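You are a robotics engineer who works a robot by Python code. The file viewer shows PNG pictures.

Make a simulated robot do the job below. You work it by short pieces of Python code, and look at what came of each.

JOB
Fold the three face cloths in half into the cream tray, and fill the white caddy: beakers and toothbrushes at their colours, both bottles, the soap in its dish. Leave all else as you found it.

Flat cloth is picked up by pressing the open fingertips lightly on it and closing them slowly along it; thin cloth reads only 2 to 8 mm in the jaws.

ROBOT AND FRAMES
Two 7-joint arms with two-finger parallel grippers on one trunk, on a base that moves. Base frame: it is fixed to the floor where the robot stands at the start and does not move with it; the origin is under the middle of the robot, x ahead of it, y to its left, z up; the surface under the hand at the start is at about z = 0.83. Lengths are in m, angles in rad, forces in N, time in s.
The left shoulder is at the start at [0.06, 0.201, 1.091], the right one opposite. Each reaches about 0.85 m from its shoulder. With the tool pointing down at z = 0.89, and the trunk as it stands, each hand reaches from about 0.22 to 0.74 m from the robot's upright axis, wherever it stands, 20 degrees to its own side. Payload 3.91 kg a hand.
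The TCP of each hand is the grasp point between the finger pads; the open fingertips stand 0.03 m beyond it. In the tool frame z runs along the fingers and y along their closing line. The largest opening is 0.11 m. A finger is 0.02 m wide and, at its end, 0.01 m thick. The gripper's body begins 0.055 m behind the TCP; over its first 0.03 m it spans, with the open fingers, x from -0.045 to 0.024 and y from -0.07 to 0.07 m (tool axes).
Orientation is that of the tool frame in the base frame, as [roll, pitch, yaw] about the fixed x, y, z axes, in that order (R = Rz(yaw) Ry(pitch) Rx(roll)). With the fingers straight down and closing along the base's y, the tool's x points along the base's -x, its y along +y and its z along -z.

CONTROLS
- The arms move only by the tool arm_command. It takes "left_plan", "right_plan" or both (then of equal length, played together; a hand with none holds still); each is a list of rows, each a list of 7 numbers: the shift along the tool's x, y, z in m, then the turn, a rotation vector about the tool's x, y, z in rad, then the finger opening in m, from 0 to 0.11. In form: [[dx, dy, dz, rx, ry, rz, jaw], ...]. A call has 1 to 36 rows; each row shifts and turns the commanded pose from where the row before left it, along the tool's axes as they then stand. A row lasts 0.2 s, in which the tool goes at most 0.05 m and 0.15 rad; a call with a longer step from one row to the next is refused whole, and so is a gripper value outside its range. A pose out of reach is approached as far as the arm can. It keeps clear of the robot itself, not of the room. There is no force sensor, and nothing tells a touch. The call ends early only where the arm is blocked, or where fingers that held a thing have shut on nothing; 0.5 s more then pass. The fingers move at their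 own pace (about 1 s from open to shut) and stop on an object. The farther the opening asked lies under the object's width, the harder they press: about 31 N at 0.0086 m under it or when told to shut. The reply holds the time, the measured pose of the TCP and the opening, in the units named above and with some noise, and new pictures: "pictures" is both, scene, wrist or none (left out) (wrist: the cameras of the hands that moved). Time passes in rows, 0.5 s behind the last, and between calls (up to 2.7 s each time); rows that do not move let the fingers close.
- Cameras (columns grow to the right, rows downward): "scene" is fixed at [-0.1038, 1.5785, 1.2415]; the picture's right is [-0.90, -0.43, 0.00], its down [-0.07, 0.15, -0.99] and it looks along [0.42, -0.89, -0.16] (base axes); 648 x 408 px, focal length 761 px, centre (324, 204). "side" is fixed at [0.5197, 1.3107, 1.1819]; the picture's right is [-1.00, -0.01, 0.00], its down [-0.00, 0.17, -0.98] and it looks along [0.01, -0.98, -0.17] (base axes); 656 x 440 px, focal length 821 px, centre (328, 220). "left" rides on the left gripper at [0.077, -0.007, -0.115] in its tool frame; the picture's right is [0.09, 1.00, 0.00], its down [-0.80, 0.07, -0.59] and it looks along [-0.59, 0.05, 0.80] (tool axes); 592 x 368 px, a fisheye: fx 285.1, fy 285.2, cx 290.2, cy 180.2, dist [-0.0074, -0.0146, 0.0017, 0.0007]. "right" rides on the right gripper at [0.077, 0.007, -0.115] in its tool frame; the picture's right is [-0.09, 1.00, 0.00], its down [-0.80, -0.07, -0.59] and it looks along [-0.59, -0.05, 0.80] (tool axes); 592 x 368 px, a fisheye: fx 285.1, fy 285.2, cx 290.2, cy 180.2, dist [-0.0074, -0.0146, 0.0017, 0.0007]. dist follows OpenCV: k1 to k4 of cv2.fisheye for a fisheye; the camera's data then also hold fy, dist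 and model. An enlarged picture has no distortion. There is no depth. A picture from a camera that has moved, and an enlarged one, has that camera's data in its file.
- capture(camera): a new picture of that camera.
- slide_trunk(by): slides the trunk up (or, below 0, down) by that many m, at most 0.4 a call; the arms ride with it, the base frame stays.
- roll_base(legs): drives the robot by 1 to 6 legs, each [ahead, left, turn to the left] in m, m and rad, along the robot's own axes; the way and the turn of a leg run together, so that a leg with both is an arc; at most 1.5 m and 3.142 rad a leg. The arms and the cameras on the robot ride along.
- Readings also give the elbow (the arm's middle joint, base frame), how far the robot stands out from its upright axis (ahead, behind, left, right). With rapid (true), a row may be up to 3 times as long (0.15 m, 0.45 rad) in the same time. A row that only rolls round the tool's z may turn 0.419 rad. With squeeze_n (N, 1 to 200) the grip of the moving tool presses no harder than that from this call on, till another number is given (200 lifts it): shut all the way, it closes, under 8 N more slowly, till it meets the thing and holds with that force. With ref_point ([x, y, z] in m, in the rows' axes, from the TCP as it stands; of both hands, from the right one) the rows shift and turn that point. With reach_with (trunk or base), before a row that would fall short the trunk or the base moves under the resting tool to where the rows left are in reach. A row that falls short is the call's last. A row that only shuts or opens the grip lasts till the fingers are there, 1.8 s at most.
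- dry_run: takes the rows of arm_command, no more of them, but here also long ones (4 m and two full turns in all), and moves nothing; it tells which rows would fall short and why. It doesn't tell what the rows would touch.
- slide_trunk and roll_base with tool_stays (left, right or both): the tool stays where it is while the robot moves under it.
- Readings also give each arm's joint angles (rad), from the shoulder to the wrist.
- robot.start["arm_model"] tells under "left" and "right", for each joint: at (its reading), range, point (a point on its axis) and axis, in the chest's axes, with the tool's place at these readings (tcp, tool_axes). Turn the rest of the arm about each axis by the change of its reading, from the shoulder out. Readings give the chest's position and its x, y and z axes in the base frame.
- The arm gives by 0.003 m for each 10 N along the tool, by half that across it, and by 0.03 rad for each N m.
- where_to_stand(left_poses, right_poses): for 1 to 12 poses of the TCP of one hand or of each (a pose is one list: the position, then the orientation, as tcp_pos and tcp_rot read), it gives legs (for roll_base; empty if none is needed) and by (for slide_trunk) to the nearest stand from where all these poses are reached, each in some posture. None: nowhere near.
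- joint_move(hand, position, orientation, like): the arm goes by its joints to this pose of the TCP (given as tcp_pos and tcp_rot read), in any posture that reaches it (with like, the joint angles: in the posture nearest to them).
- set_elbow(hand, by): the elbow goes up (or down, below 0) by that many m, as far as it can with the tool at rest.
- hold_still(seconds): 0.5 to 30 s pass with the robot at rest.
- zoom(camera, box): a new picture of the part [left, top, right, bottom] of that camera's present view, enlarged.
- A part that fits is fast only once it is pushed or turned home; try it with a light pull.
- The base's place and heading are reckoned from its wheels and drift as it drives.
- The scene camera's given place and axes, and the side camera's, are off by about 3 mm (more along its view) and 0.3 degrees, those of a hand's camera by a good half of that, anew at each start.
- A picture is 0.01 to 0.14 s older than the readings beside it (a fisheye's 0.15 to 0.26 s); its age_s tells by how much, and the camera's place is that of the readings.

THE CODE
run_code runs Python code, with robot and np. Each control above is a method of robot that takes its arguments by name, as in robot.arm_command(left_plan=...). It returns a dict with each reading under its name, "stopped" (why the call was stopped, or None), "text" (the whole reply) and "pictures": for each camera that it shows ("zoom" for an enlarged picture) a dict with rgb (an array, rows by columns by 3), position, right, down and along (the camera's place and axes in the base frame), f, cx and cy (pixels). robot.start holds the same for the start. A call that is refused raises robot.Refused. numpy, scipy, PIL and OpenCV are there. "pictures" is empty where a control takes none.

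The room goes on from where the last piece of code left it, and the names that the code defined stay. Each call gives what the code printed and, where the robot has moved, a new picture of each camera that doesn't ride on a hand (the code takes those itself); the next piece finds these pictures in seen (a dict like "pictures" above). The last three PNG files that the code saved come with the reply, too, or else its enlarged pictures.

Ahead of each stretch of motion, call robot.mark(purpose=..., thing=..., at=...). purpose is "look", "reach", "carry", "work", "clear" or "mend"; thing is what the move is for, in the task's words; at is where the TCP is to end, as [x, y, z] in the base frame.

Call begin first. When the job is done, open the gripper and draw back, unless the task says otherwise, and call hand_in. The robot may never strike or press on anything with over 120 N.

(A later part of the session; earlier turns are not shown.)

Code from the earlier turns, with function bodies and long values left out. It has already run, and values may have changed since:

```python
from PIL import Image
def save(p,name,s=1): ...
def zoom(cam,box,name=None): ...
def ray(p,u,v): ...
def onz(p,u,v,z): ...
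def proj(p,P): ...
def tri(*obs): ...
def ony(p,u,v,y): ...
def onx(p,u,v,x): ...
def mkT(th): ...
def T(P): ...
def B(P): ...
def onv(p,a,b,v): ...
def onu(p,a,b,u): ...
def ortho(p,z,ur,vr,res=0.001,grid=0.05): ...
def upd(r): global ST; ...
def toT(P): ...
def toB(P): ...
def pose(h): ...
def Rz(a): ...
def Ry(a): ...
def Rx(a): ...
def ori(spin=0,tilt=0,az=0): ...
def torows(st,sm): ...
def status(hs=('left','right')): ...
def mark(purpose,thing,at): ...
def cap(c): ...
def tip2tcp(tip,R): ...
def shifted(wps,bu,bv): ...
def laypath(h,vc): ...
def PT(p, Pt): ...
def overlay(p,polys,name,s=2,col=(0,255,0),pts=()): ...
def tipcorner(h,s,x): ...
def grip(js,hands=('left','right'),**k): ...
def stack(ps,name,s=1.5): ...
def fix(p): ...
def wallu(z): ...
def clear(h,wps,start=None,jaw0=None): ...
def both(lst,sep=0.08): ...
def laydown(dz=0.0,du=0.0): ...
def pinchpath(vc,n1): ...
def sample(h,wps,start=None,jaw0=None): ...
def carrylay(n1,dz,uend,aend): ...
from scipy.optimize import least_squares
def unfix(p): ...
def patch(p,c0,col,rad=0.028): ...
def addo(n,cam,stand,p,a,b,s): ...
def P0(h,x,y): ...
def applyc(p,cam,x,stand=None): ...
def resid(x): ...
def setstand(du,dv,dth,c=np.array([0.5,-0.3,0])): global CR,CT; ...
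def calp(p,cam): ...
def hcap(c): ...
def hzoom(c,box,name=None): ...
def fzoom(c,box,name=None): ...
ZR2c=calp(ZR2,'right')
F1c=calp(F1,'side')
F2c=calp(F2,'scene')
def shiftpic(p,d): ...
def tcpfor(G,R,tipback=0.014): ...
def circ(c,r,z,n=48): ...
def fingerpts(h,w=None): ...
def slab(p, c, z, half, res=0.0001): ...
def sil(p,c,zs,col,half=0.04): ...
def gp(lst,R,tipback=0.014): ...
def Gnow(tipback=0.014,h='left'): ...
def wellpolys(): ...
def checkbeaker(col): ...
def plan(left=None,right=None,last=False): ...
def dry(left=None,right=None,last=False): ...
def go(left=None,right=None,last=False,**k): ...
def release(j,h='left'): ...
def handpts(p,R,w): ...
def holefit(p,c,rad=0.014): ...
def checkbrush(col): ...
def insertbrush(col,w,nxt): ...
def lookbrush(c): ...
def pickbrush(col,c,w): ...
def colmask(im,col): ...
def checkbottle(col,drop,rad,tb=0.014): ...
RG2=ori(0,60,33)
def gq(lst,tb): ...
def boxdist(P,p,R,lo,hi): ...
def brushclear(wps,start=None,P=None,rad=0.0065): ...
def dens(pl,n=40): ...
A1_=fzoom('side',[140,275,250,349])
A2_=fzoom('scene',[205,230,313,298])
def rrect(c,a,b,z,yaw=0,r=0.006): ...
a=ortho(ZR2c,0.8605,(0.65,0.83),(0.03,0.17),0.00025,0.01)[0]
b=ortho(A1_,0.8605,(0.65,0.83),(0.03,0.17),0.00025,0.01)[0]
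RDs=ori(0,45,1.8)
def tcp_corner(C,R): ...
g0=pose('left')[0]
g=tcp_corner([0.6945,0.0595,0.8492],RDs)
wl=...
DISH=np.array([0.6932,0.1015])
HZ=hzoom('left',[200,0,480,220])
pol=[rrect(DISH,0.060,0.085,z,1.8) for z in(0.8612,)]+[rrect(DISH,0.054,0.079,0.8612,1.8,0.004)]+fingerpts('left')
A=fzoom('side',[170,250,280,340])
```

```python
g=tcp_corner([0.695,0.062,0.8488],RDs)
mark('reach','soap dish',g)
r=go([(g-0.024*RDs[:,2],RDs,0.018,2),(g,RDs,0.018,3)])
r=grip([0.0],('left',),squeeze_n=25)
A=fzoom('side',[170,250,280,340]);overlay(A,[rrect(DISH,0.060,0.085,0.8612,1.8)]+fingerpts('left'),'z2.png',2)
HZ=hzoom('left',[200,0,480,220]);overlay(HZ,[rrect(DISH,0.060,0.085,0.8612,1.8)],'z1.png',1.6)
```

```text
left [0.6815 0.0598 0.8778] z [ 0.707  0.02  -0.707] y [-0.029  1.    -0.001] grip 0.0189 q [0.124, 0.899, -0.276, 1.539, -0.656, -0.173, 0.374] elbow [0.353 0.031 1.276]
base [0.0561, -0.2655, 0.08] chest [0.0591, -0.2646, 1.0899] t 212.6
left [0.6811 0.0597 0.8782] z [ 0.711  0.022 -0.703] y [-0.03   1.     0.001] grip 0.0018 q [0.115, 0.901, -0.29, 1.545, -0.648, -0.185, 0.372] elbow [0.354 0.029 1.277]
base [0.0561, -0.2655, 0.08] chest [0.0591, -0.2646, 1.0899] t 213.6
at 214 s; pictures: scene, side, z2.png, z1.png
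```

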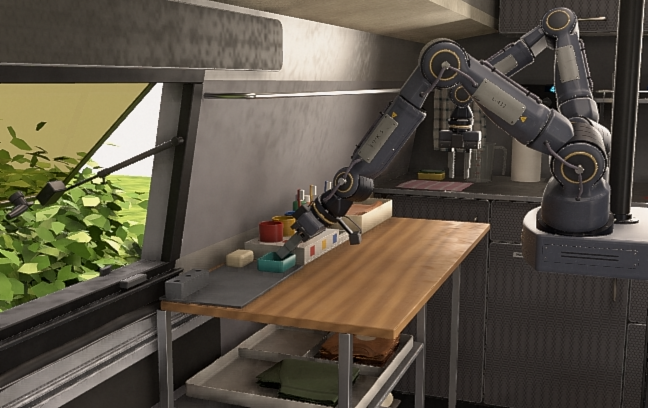

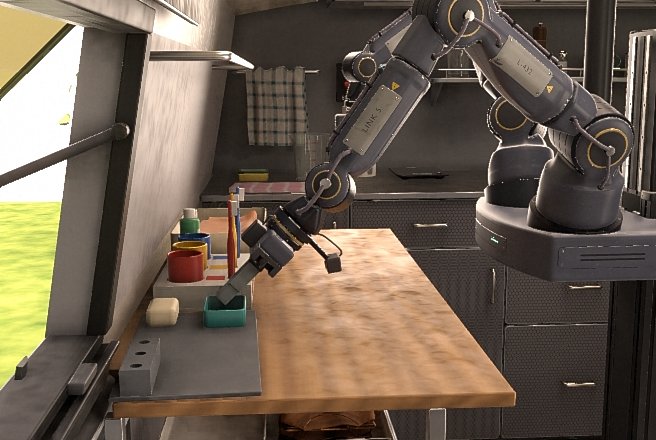

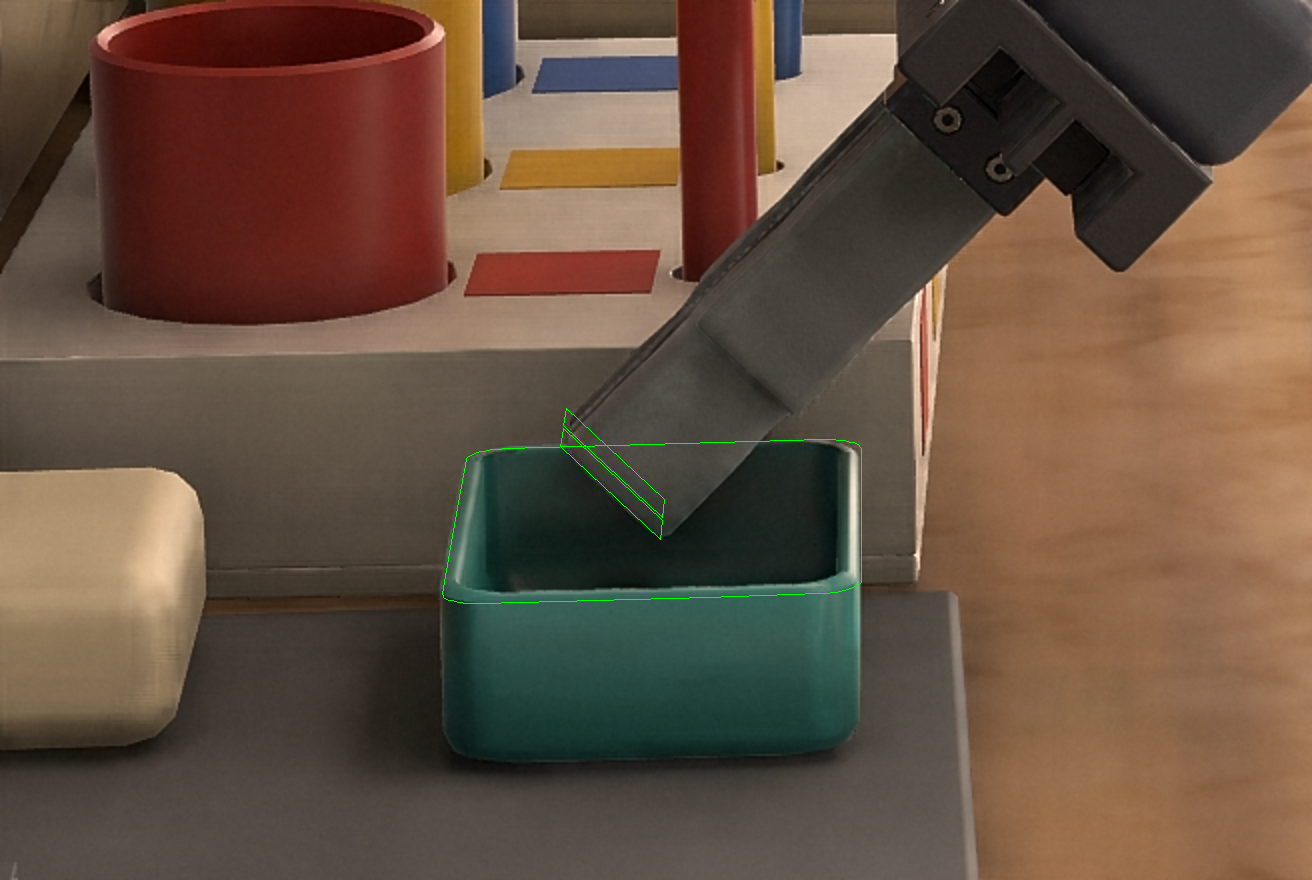

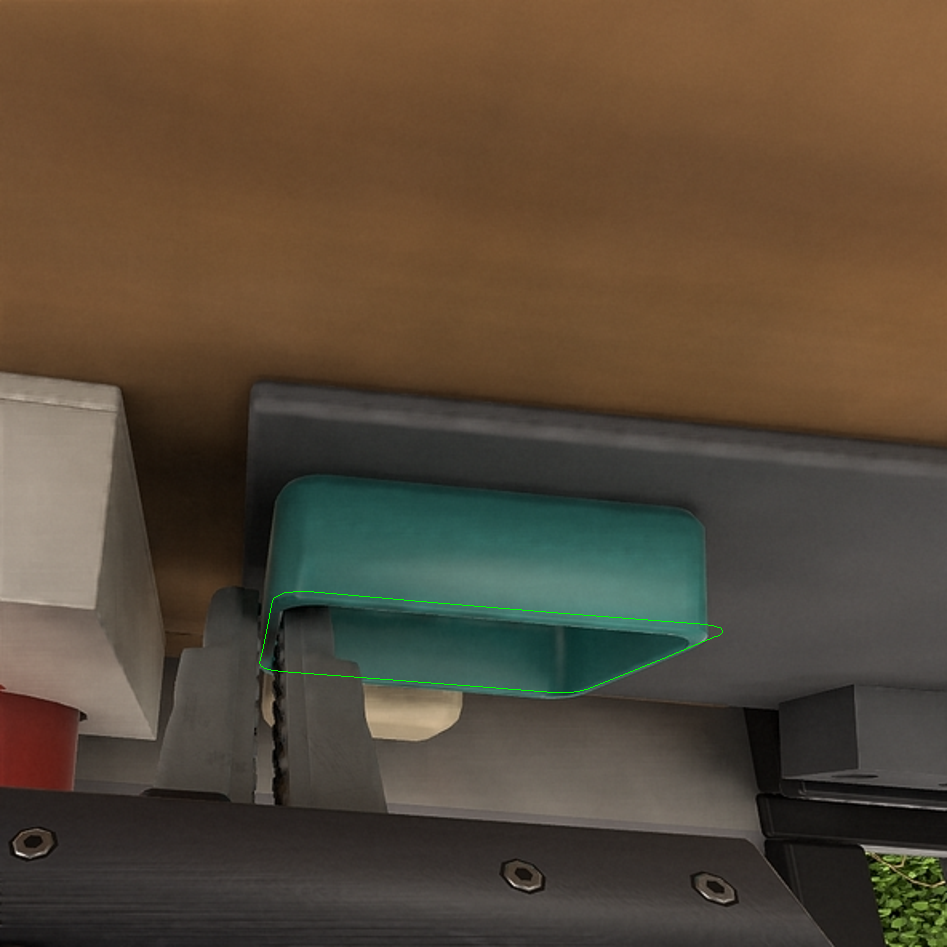

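```python
RD0=ori(0,45,-0.1)
g0=pose('left')[0]
wl=[(g0+[-0.006,0.001,0.014],RDs,0,2),([0.60,0.05,0.90],RDs,0,4),([0.59,-0.10,0.902],ori(0,45,1),0,4),([0.605,-0.275,0.902],RD0,0,6),([0.65,-0.289,0.90],RD0,0,2),([0.6866,-0.2885,0.8955],RD0,0,3)]
brushclear(wl)
st,sm=sample('left',wl)
for p,R,j in sm: print((p+[0.0142+0.03,0.0404+0.0425,-0.042]).round(3),end=' ')
if dry(wl):
    mark('carry','soap dish',wl[-1][0]);r=go(wl)
```

```text
brush clearance 0.027 at row 1; last 0.048
[0.723 0.143 0.843] [0.719 0.144 0.85 ] [0.706 0.143 0.853] [0.682 0.141 0.855] [0.658 0.137 0.857] [0.644 0.133 0.858] [0.64  0.113 0.859] [0.637 0.072 0.859] [0.635 0.024 0.86 ] [ 0.634 -0.017  0.86 ] [ 0.635 -0.052  0.86 ] [ 0.636 -0.087  0.86 ] [ 0.638 -0.122  0.86 ] [ 0.641 -0.152  0.86 ] [ 0.644 -0.177  0.86 ] [ 0.649 -0.192  0.86 ] [ 0.669 -0.202  0.859] [ 0.694 -0.206  0.858] [ 0.71  -0.206  0.856] [ 0.723 -0.206  0.855] [ 0.731 -0.206  0.853] every row is in reach
left [ 0.6891 -0.2902  0.8996] z [ 0.711 -0.001 -0.703] y [ 0.     1.    -0.001] grip 0.0018 q [-0.866, 1.342, -0.801, 1.377, 0.347, 0.073, 0.326] elbow [ 0.305 -0.281  1.248]
base [0.0562, -0.2655, 0.08] chest [0.0588, -0.2657, 1.09] t 218.6
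at 219 s; pictures: scene, side
```

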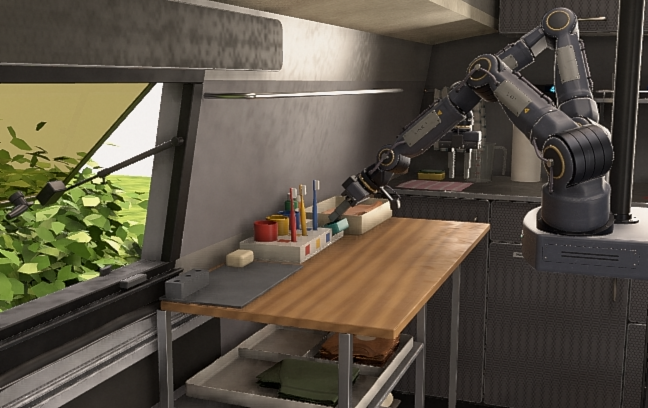

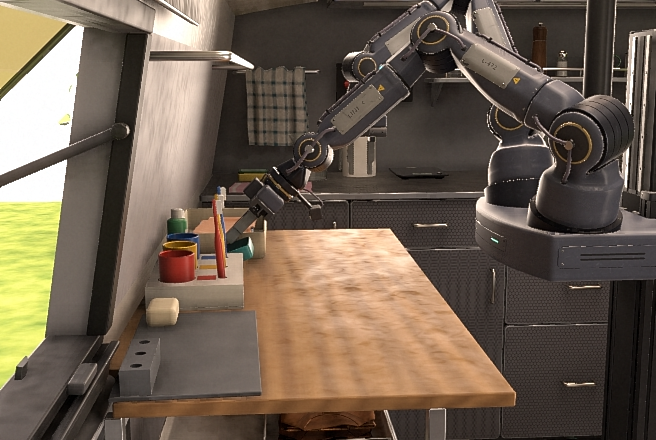

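```python
p,R=pose('left');DC=p[:2]+[0.0142,0.0404];zb=p[2]-0.042
REC=np.array([0.7008,-0.247])
HZ=hzoom('left',[220,0,460,200])
pol=[rrect(DC,0.060,0.085,zb+0.025,0),rrect(DC,0.060,0.085,zb+0.003,0),rrect(REC,0.0635,0.089,0.847,0,0.0005)]
overlay(HZ,pol,'z1.png',2)
A=fzoom('side',[180,215,290,289]);overlay(A,pol,'z2.png',2)
A=fzoom('scene',[290,195,398,263]);overlay(A,pol,'z3.png',2)
```

```text
at 219 s; pictures: z1.png, z2.png, z3.png
```

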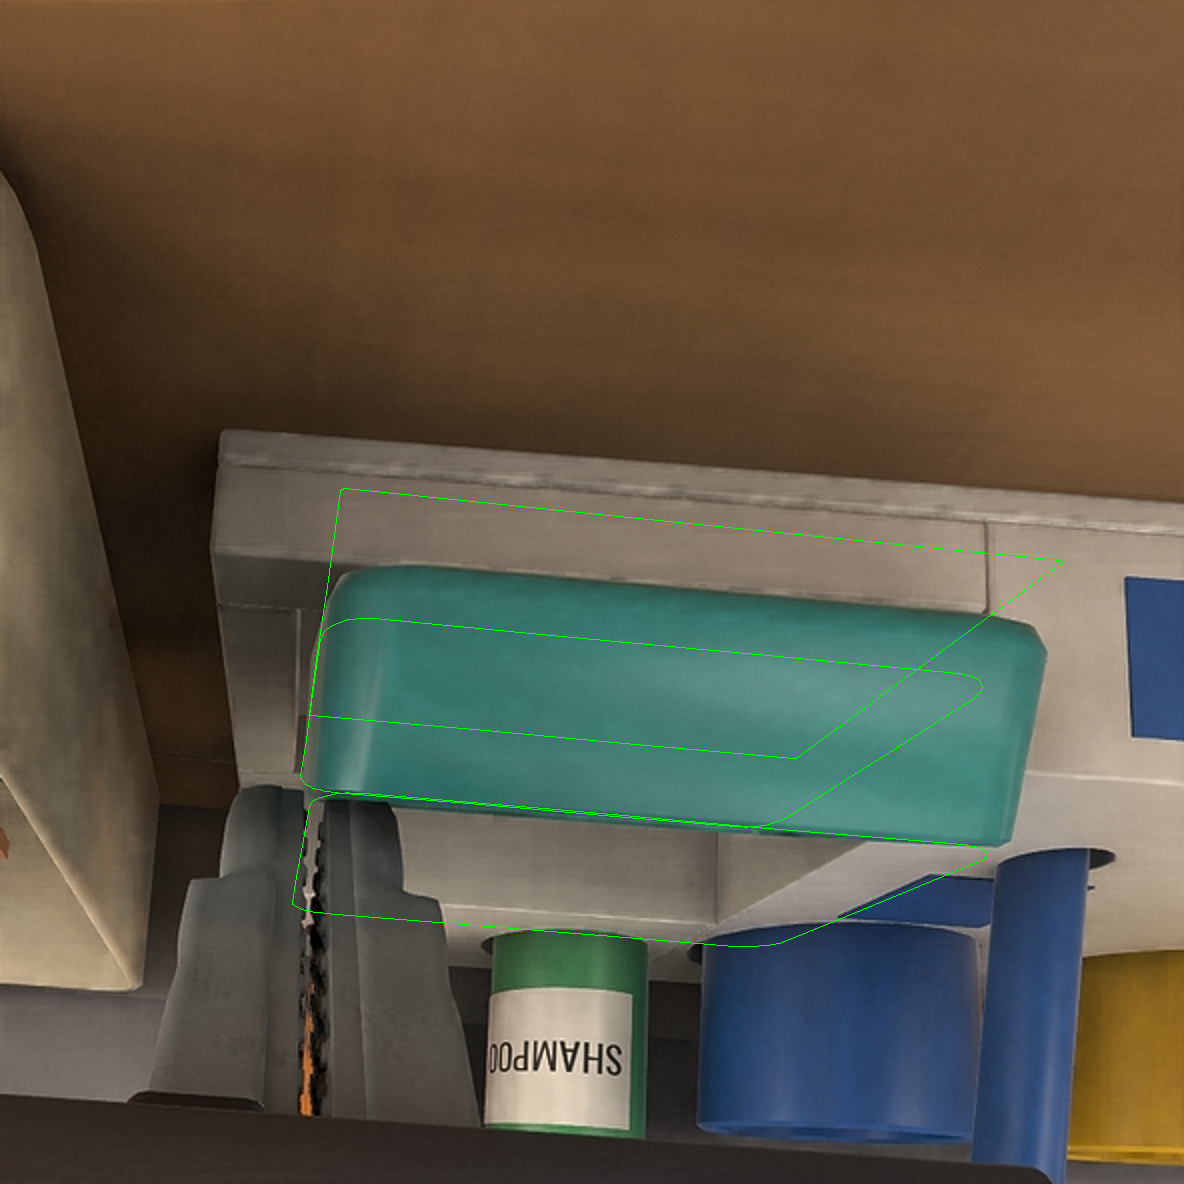

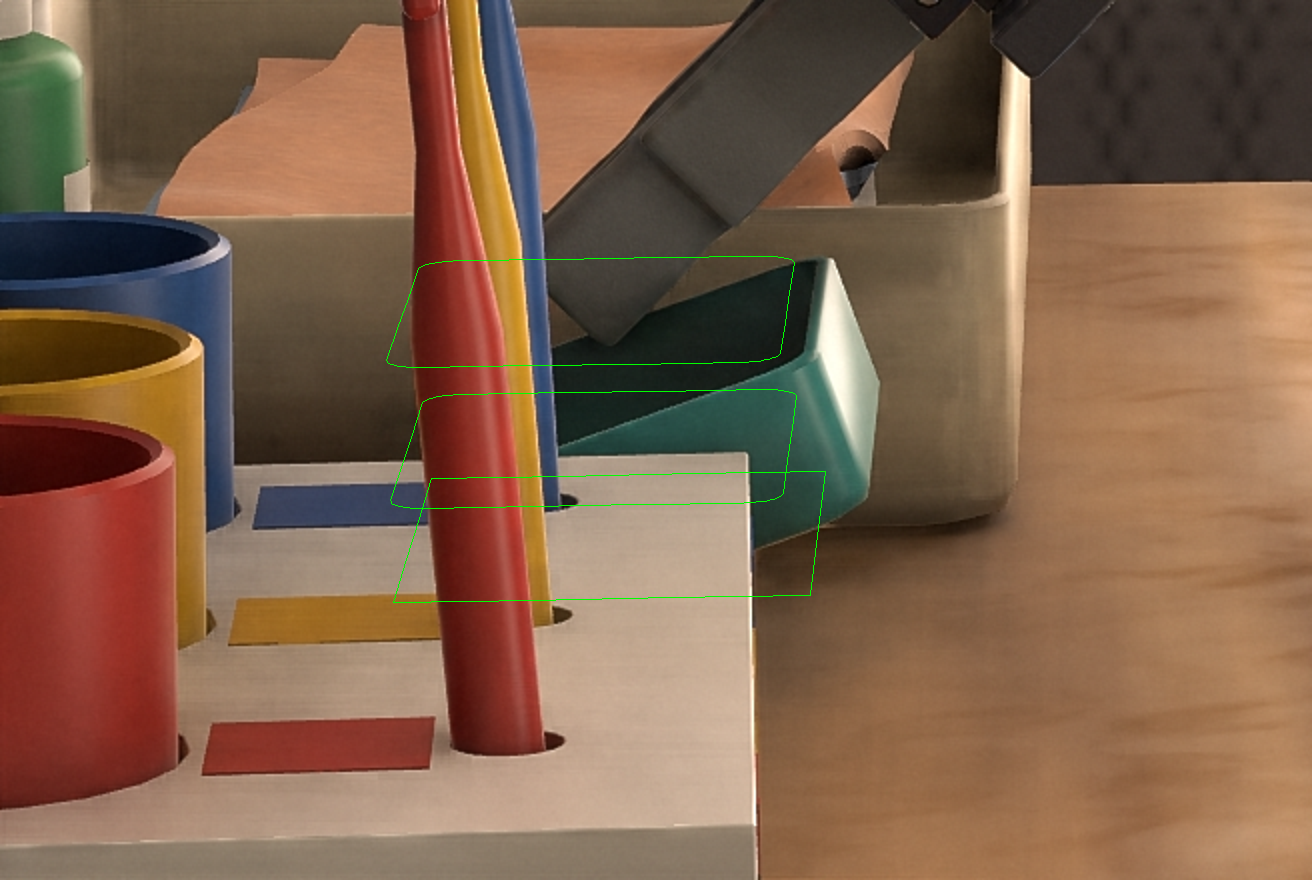

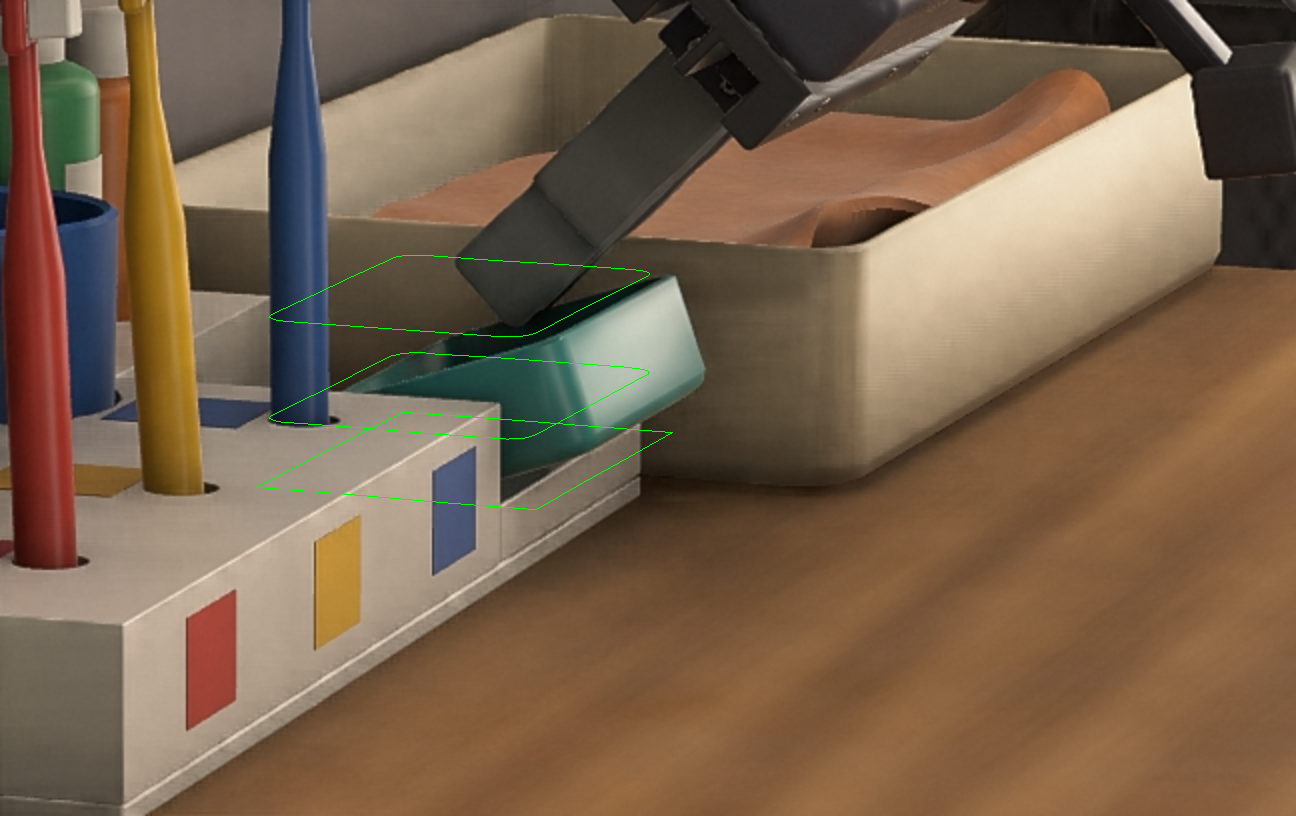

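```python
status(['left'])
H=hcap('left');save(H,'z1.png',2)
B1=fzoom('side',[135,180,295,330],'z2.png');B2=fzoom('scene',[230,170,400,280],'z3.png')
save(B1,'z2.png',2);save(B2,'z3.png',2)
```

```text
left [ 0.6891 -0.2902  0.8996] z [ 0.711 -0.001 -0.703] y [ 0.     1.    -0.001] grip 0.0018 q [-0.866, 1.342, -0.801, 1.377, 0.347, 0.073, 0.326] elbow [ 0.305 -0.281  1.248]
base [0.0562, -0.2655, 0.08] chest [0.0588, -0.2657, 1.09] t 218.6
at 219 s; pictures: z1.png, z2.png, z3.png
```

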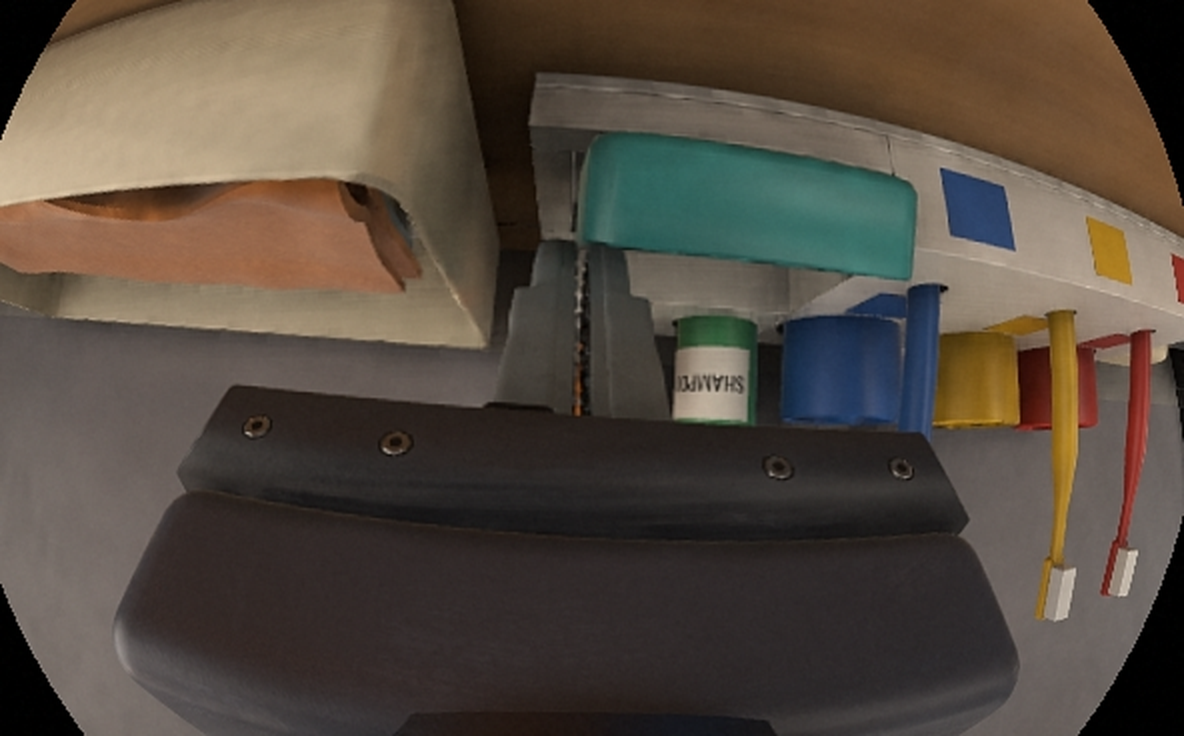

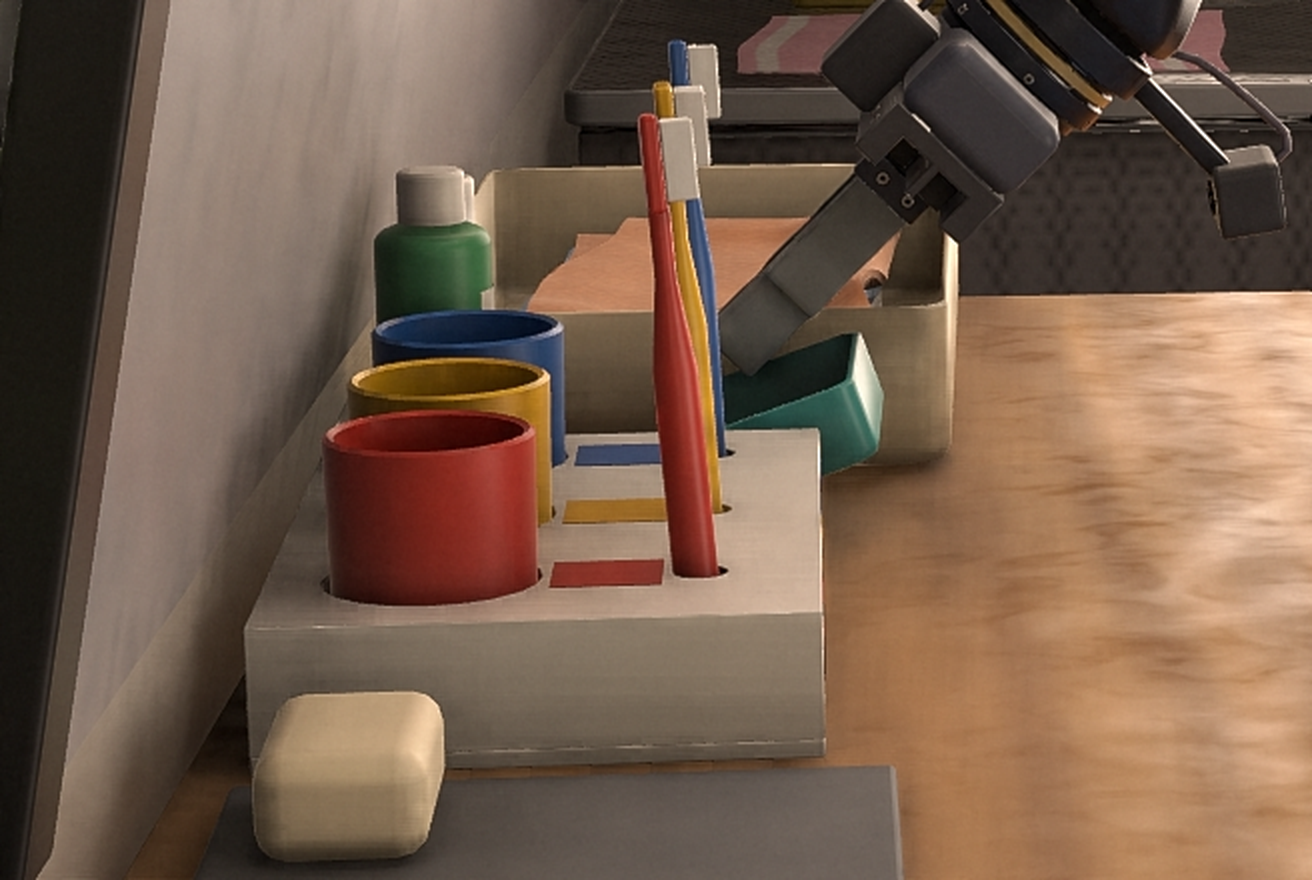

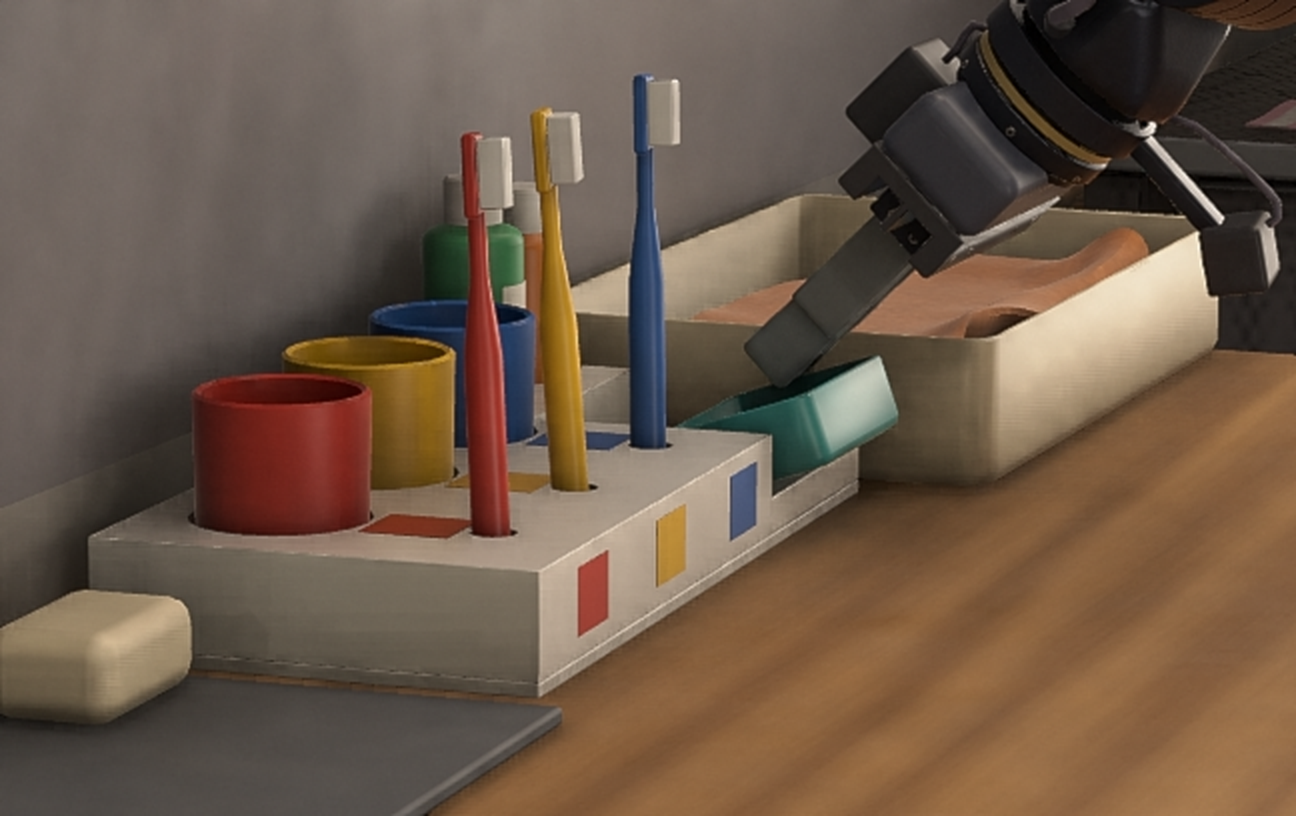

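```python
C1=fzoom('side',[150,225,260,315]);C2=fzoom('scene',[235,205,355,281]);C3=hzoom('left',[230,10,500,200])
# caddy model corners in its old place
cm=dict(NLt=[0.6572,0.0290,0.869],NLb=[0.6572,0.029,0.830],FLt=[0.807,0.029,0.869],NRt=[0.6560,-0.2005,0.869],LowT=[0.6558,-0.3025,0.847],LowB=[0.6558,-0.3025,0.830])
for k,P in cm.items(): print(k,PT(F1c,P),PT(F2c,P))
save(C1,'z1.png',2);save(C2,'z2.png',2);save(C3,'z3.png',2)
```

```text
NLt [543.3873 356.2152] [297.7238 227.5136]
NLb [546.2351 501.6554] [297.9371 329.2397]
FLt [-41.5859 367.7459] [-63.1441 196.8945]
NRt [565.4366 168.6965] [505.8718 116.5995]
LowT [573.4148 168.4754] [583.2072 123.7677]
LowB [574.3479 219.2839] [582.8986 161.532 ]
at 219 s; pictures: z1.png, z2.png, z3.png
```

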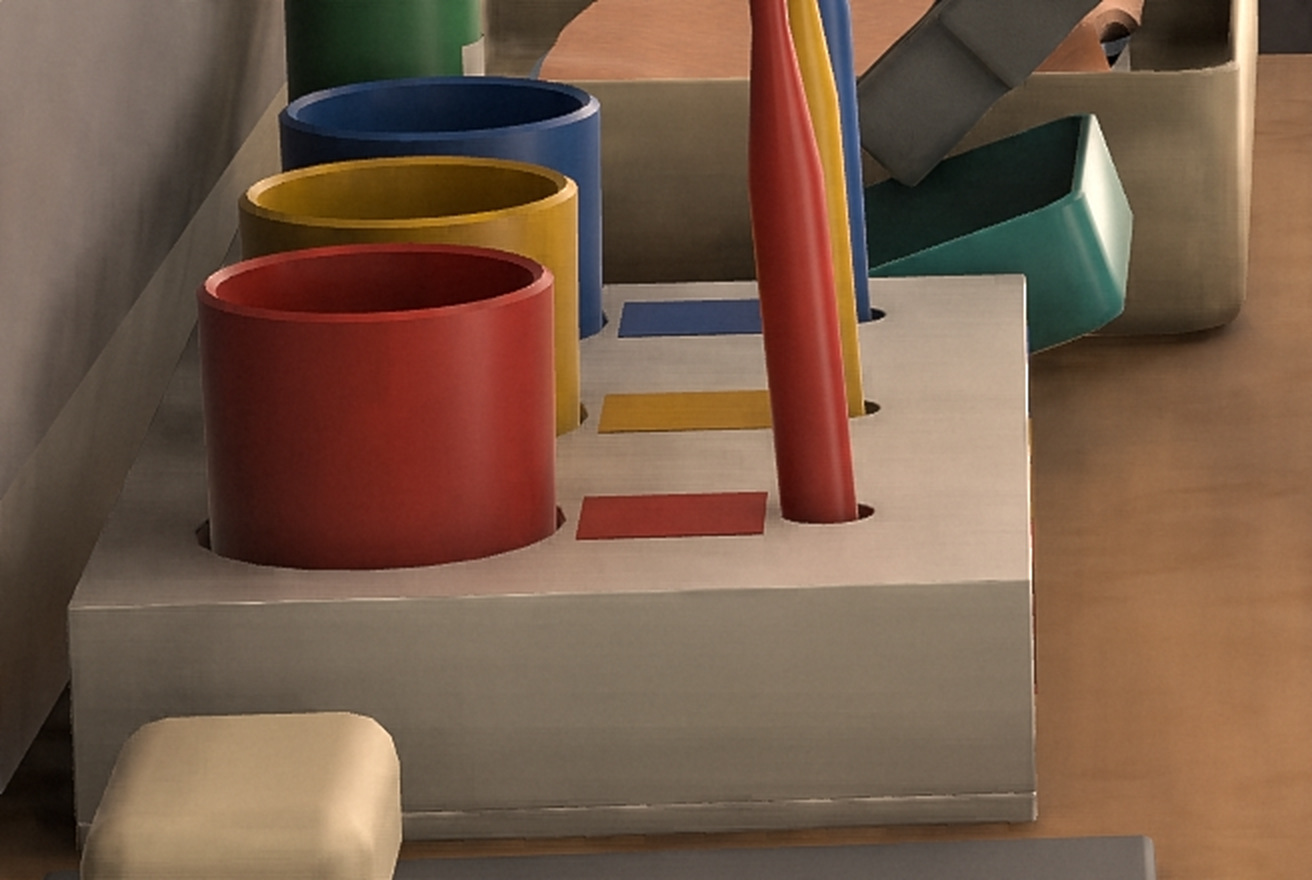

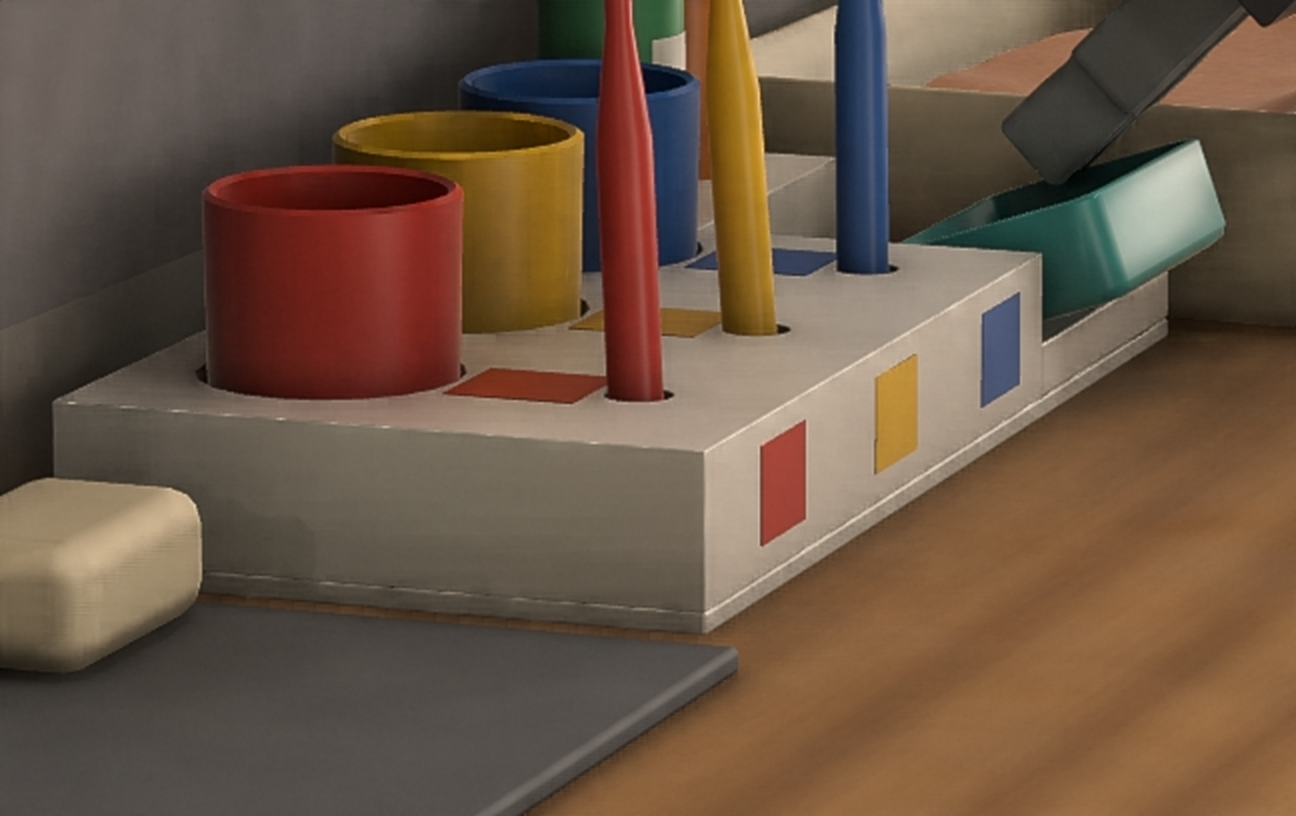

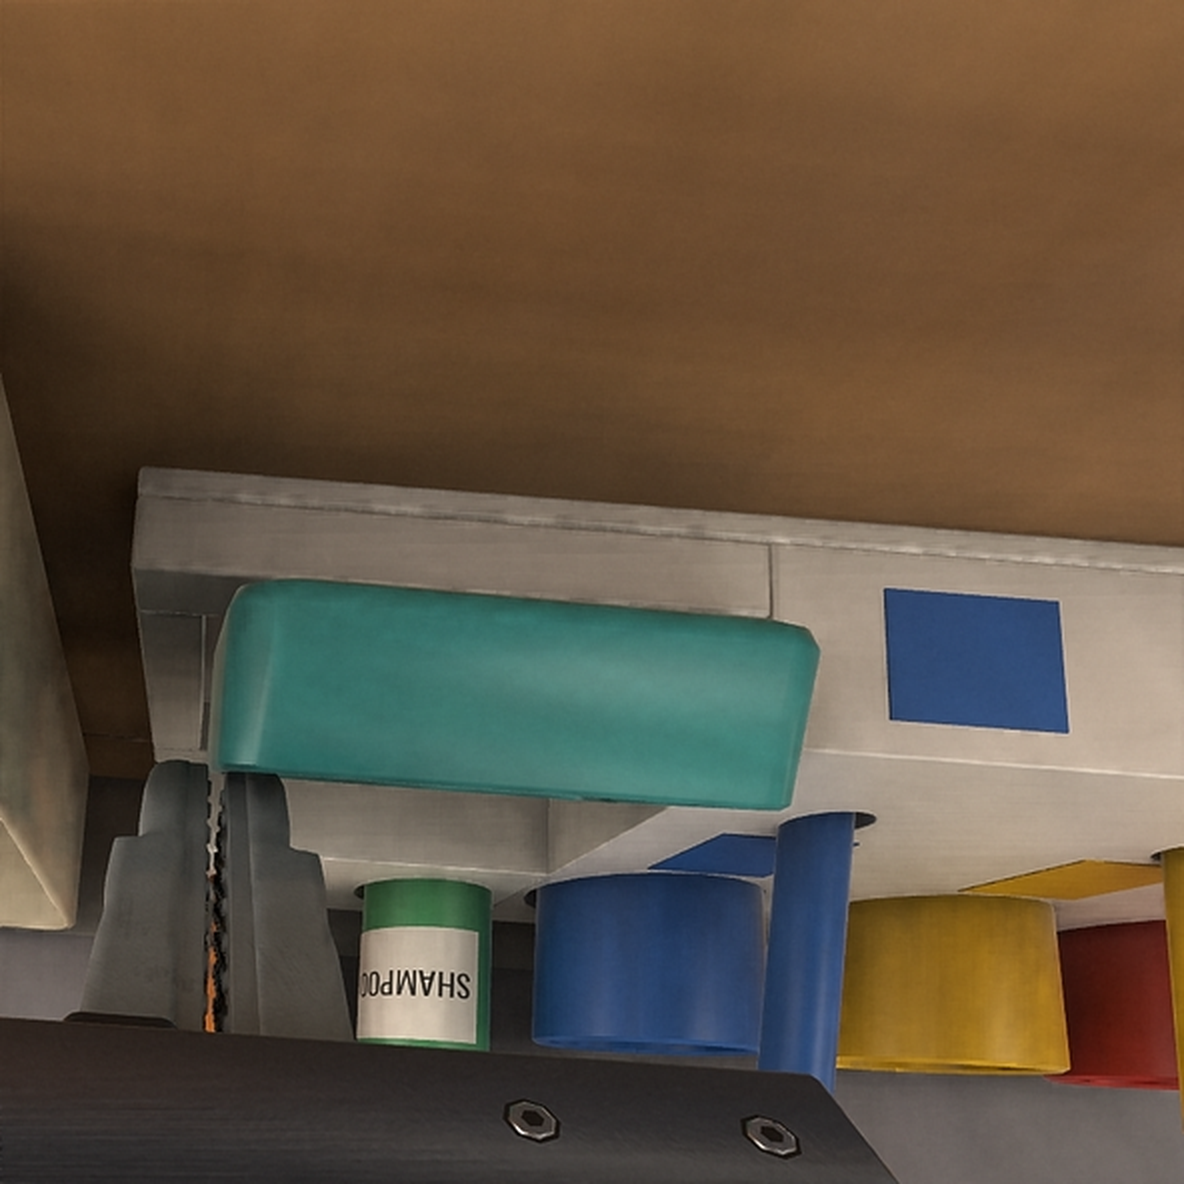

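```python
ob=[(C1,'NLt',1029,581),(C1,'NLb',1035,820),(C1,'FLt',69,606),(C1,'NRt',1025,276),(C2,'NLt',705,451),(C2,'NLb',705,633),(C2,'FLt',53,402),(C2,'NRt',1041,253),(C2,'LowB',1168,336)]
cc=np.array([0.73,-0.137,0])
def cad(P,x): return (np.array(P,float)-cc)@Rz(np.degrees(x[2])).T+cc+[x[0],x[1],0]
f=lambda x: np.concatenate([PT(p,cad(cm[k],x))-[a/2,b/2] for p,k,a,b in ob])
s=least_squares(f,[0.02,0,0]);XK=s.x;print(XK,np.degrees(XK[2]),s.fun.round(1))
print('hand LowB',T(onz(C3,139/2,467/2,0.830)),cad(cm['LowB'],XK),'LowT',T(onz(C3,131/2,566/2,0.847)),cad(cm['LowT'],XK))
REC2=cad([0.7008,-0.247,0.847],XK);print('recess',REC2)
def dishmodel(c,pitch,yaw,roll=0):
    M=Rz(yaw)@Ry(pitch)@Rx(roll)
    return [rrect([0,0],0.060,0.085,z,0)@M.T+c for z in(0.003,0.025)]+[rrect([0,0],0.054,0.079,0.0,0,0.004)@M.T+c]
def showdish(c,pitch,yaw,roll=0):
    pol=dishmodel(np.array(c),pitch,yaw,roll)+[rrect(REC2,0.0635,0.089,0.847,np.degrees(XK[2]),0.0005)]
    overlay(C1,pol,'z1.png',2);overlay(C2,pol,'z2.png',2);overlay(C3,pol,'z3.png',2)
showdish([0.6875,-0.249,0.8475],21,0)
```

```text
[ 0.0192 -0.0014  0.042 ] 2.4059855792036995 [ 0.8 -0.5  0.3 -0.7 -1.7  1.5  0.7 -0.8  0.1  0.3  0.4 -0.1 -0.9  0.6
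  0.8 -0.3 -0.4 -2.2]
hand LowB [ 0.6838 -0.3075  0.83  ] [ 0.682  -0.3069  0.83  ] LowT [ 0.6843 -0.3074  0.847 ] [ 0.682  -0.3069  0.847 ]
recess [ 0.7246 -0.2495  0.847 ]
at 219 s; pictures: z1.png, z2.png, z3.png
```

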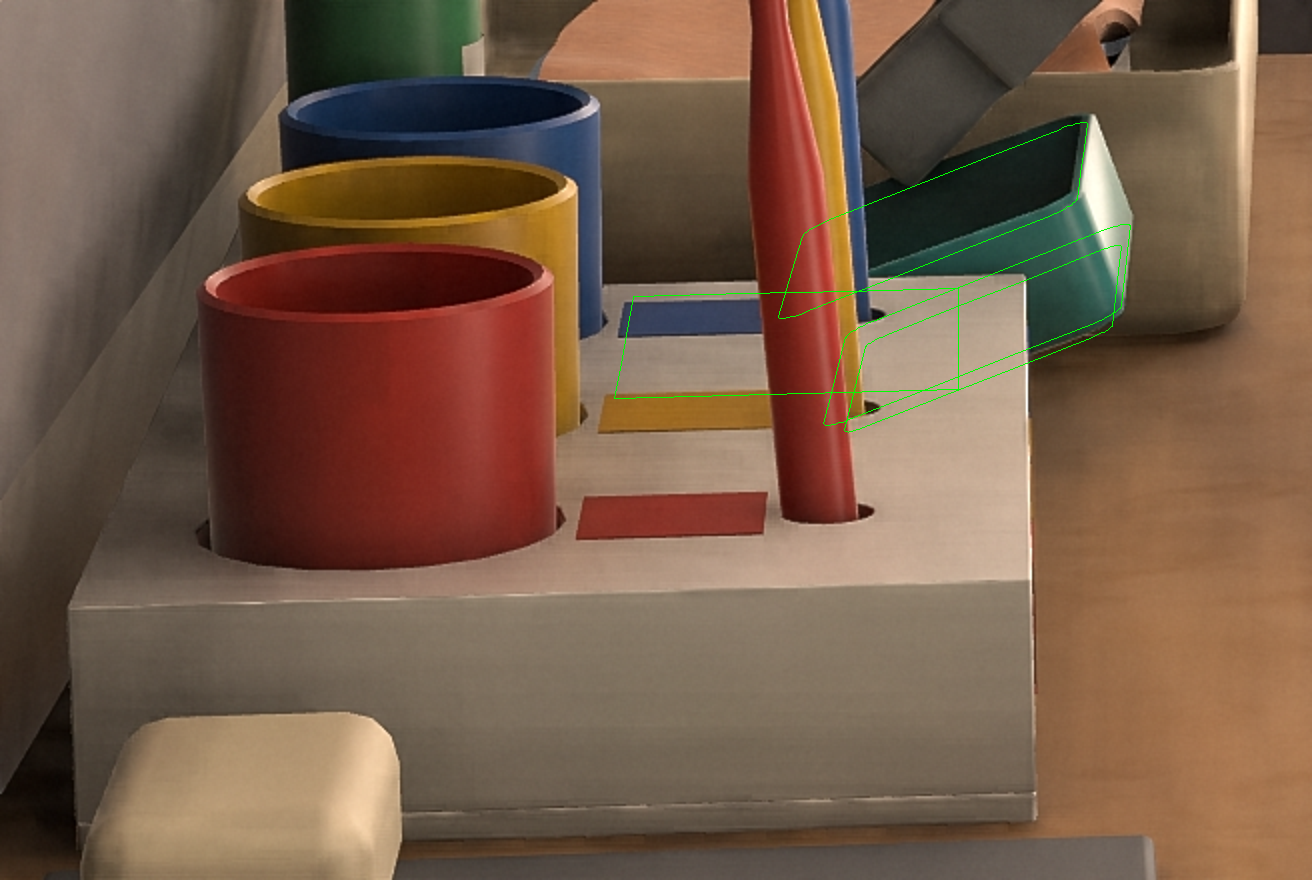

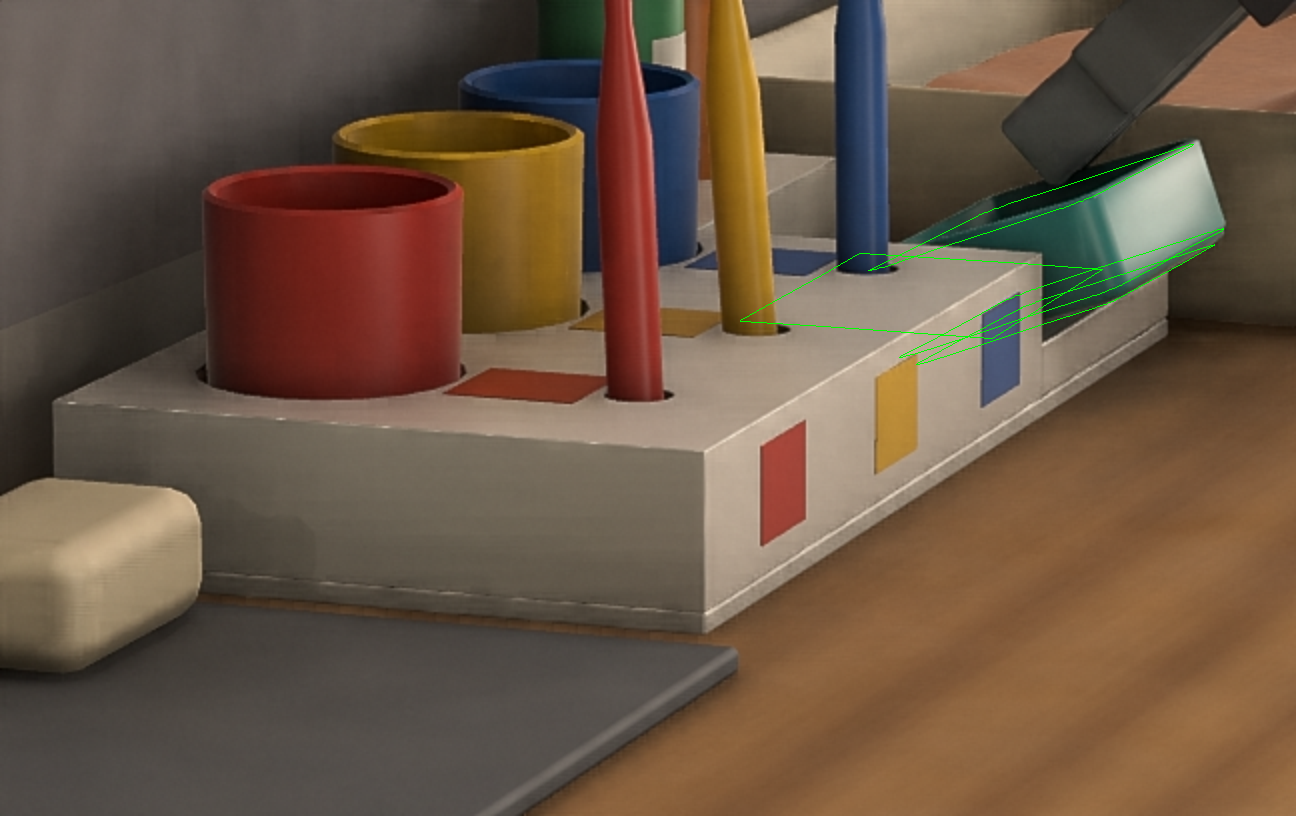

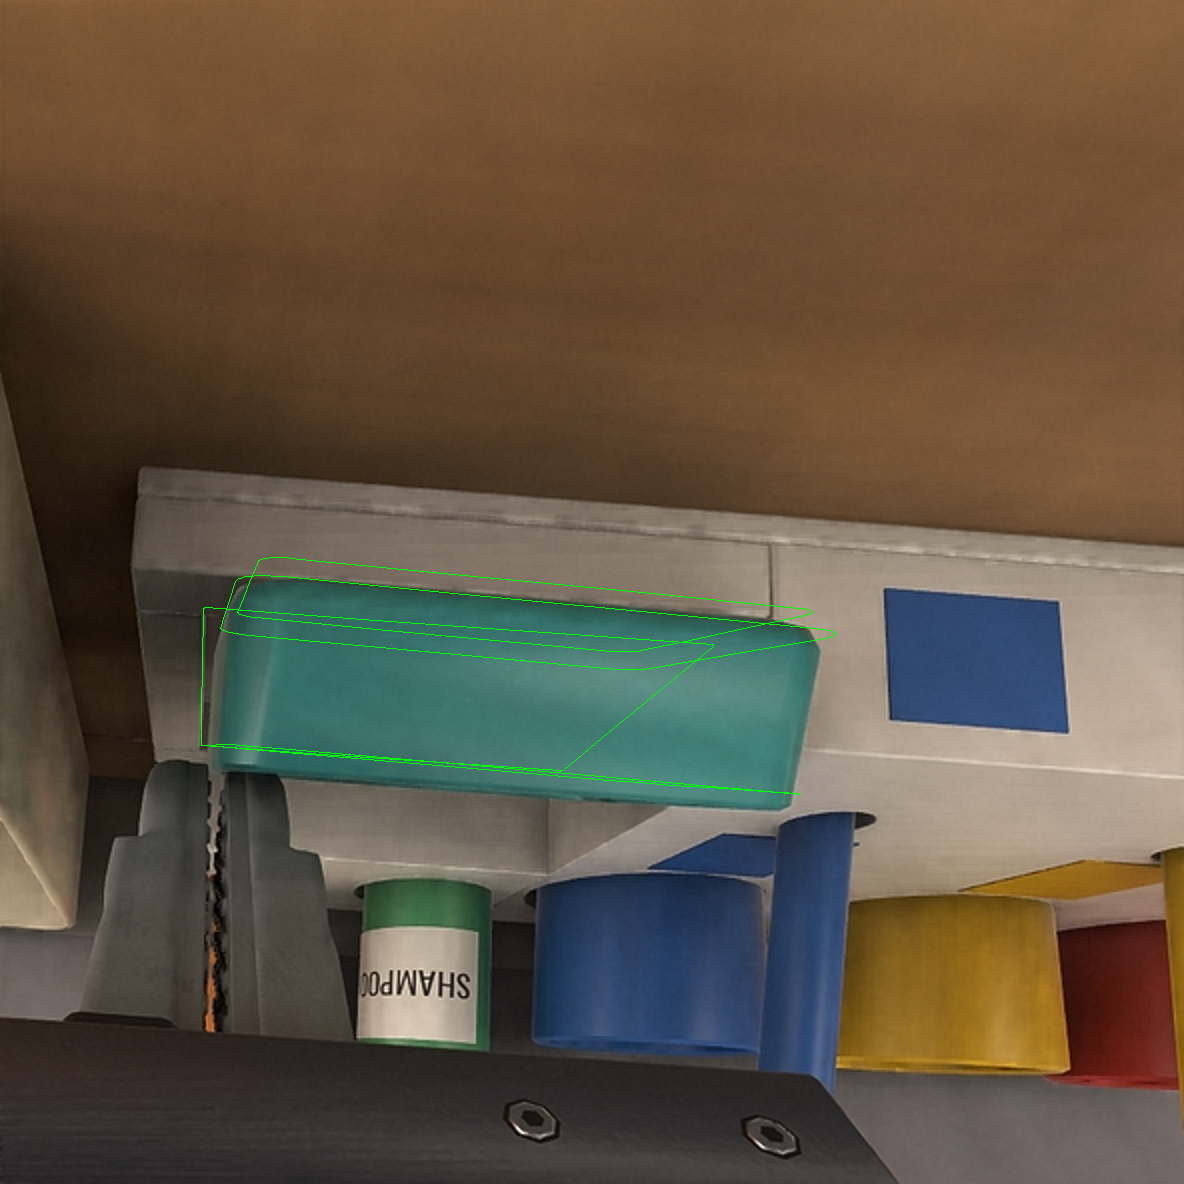

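```python
mark('mend','soap dish',pose('left')[0])
release(0.018)
```

```text
left [ 0.6875 -0.2881  0.8951] z [ 0.705 -0.004 -0.709] y [ 0.001  1.    -0.004] grip 0.0178 q [-0.855, 1.339, -0.789, 1.382, 0.344, 0.068, 0.323] elbow [ 0.307 -0.278  1.248]
base [0.0561, -0.2655, 0.08] chest [0.0591, -0.2657, 1.09] t 220.4
at 220 s; pictures: scene, side
```

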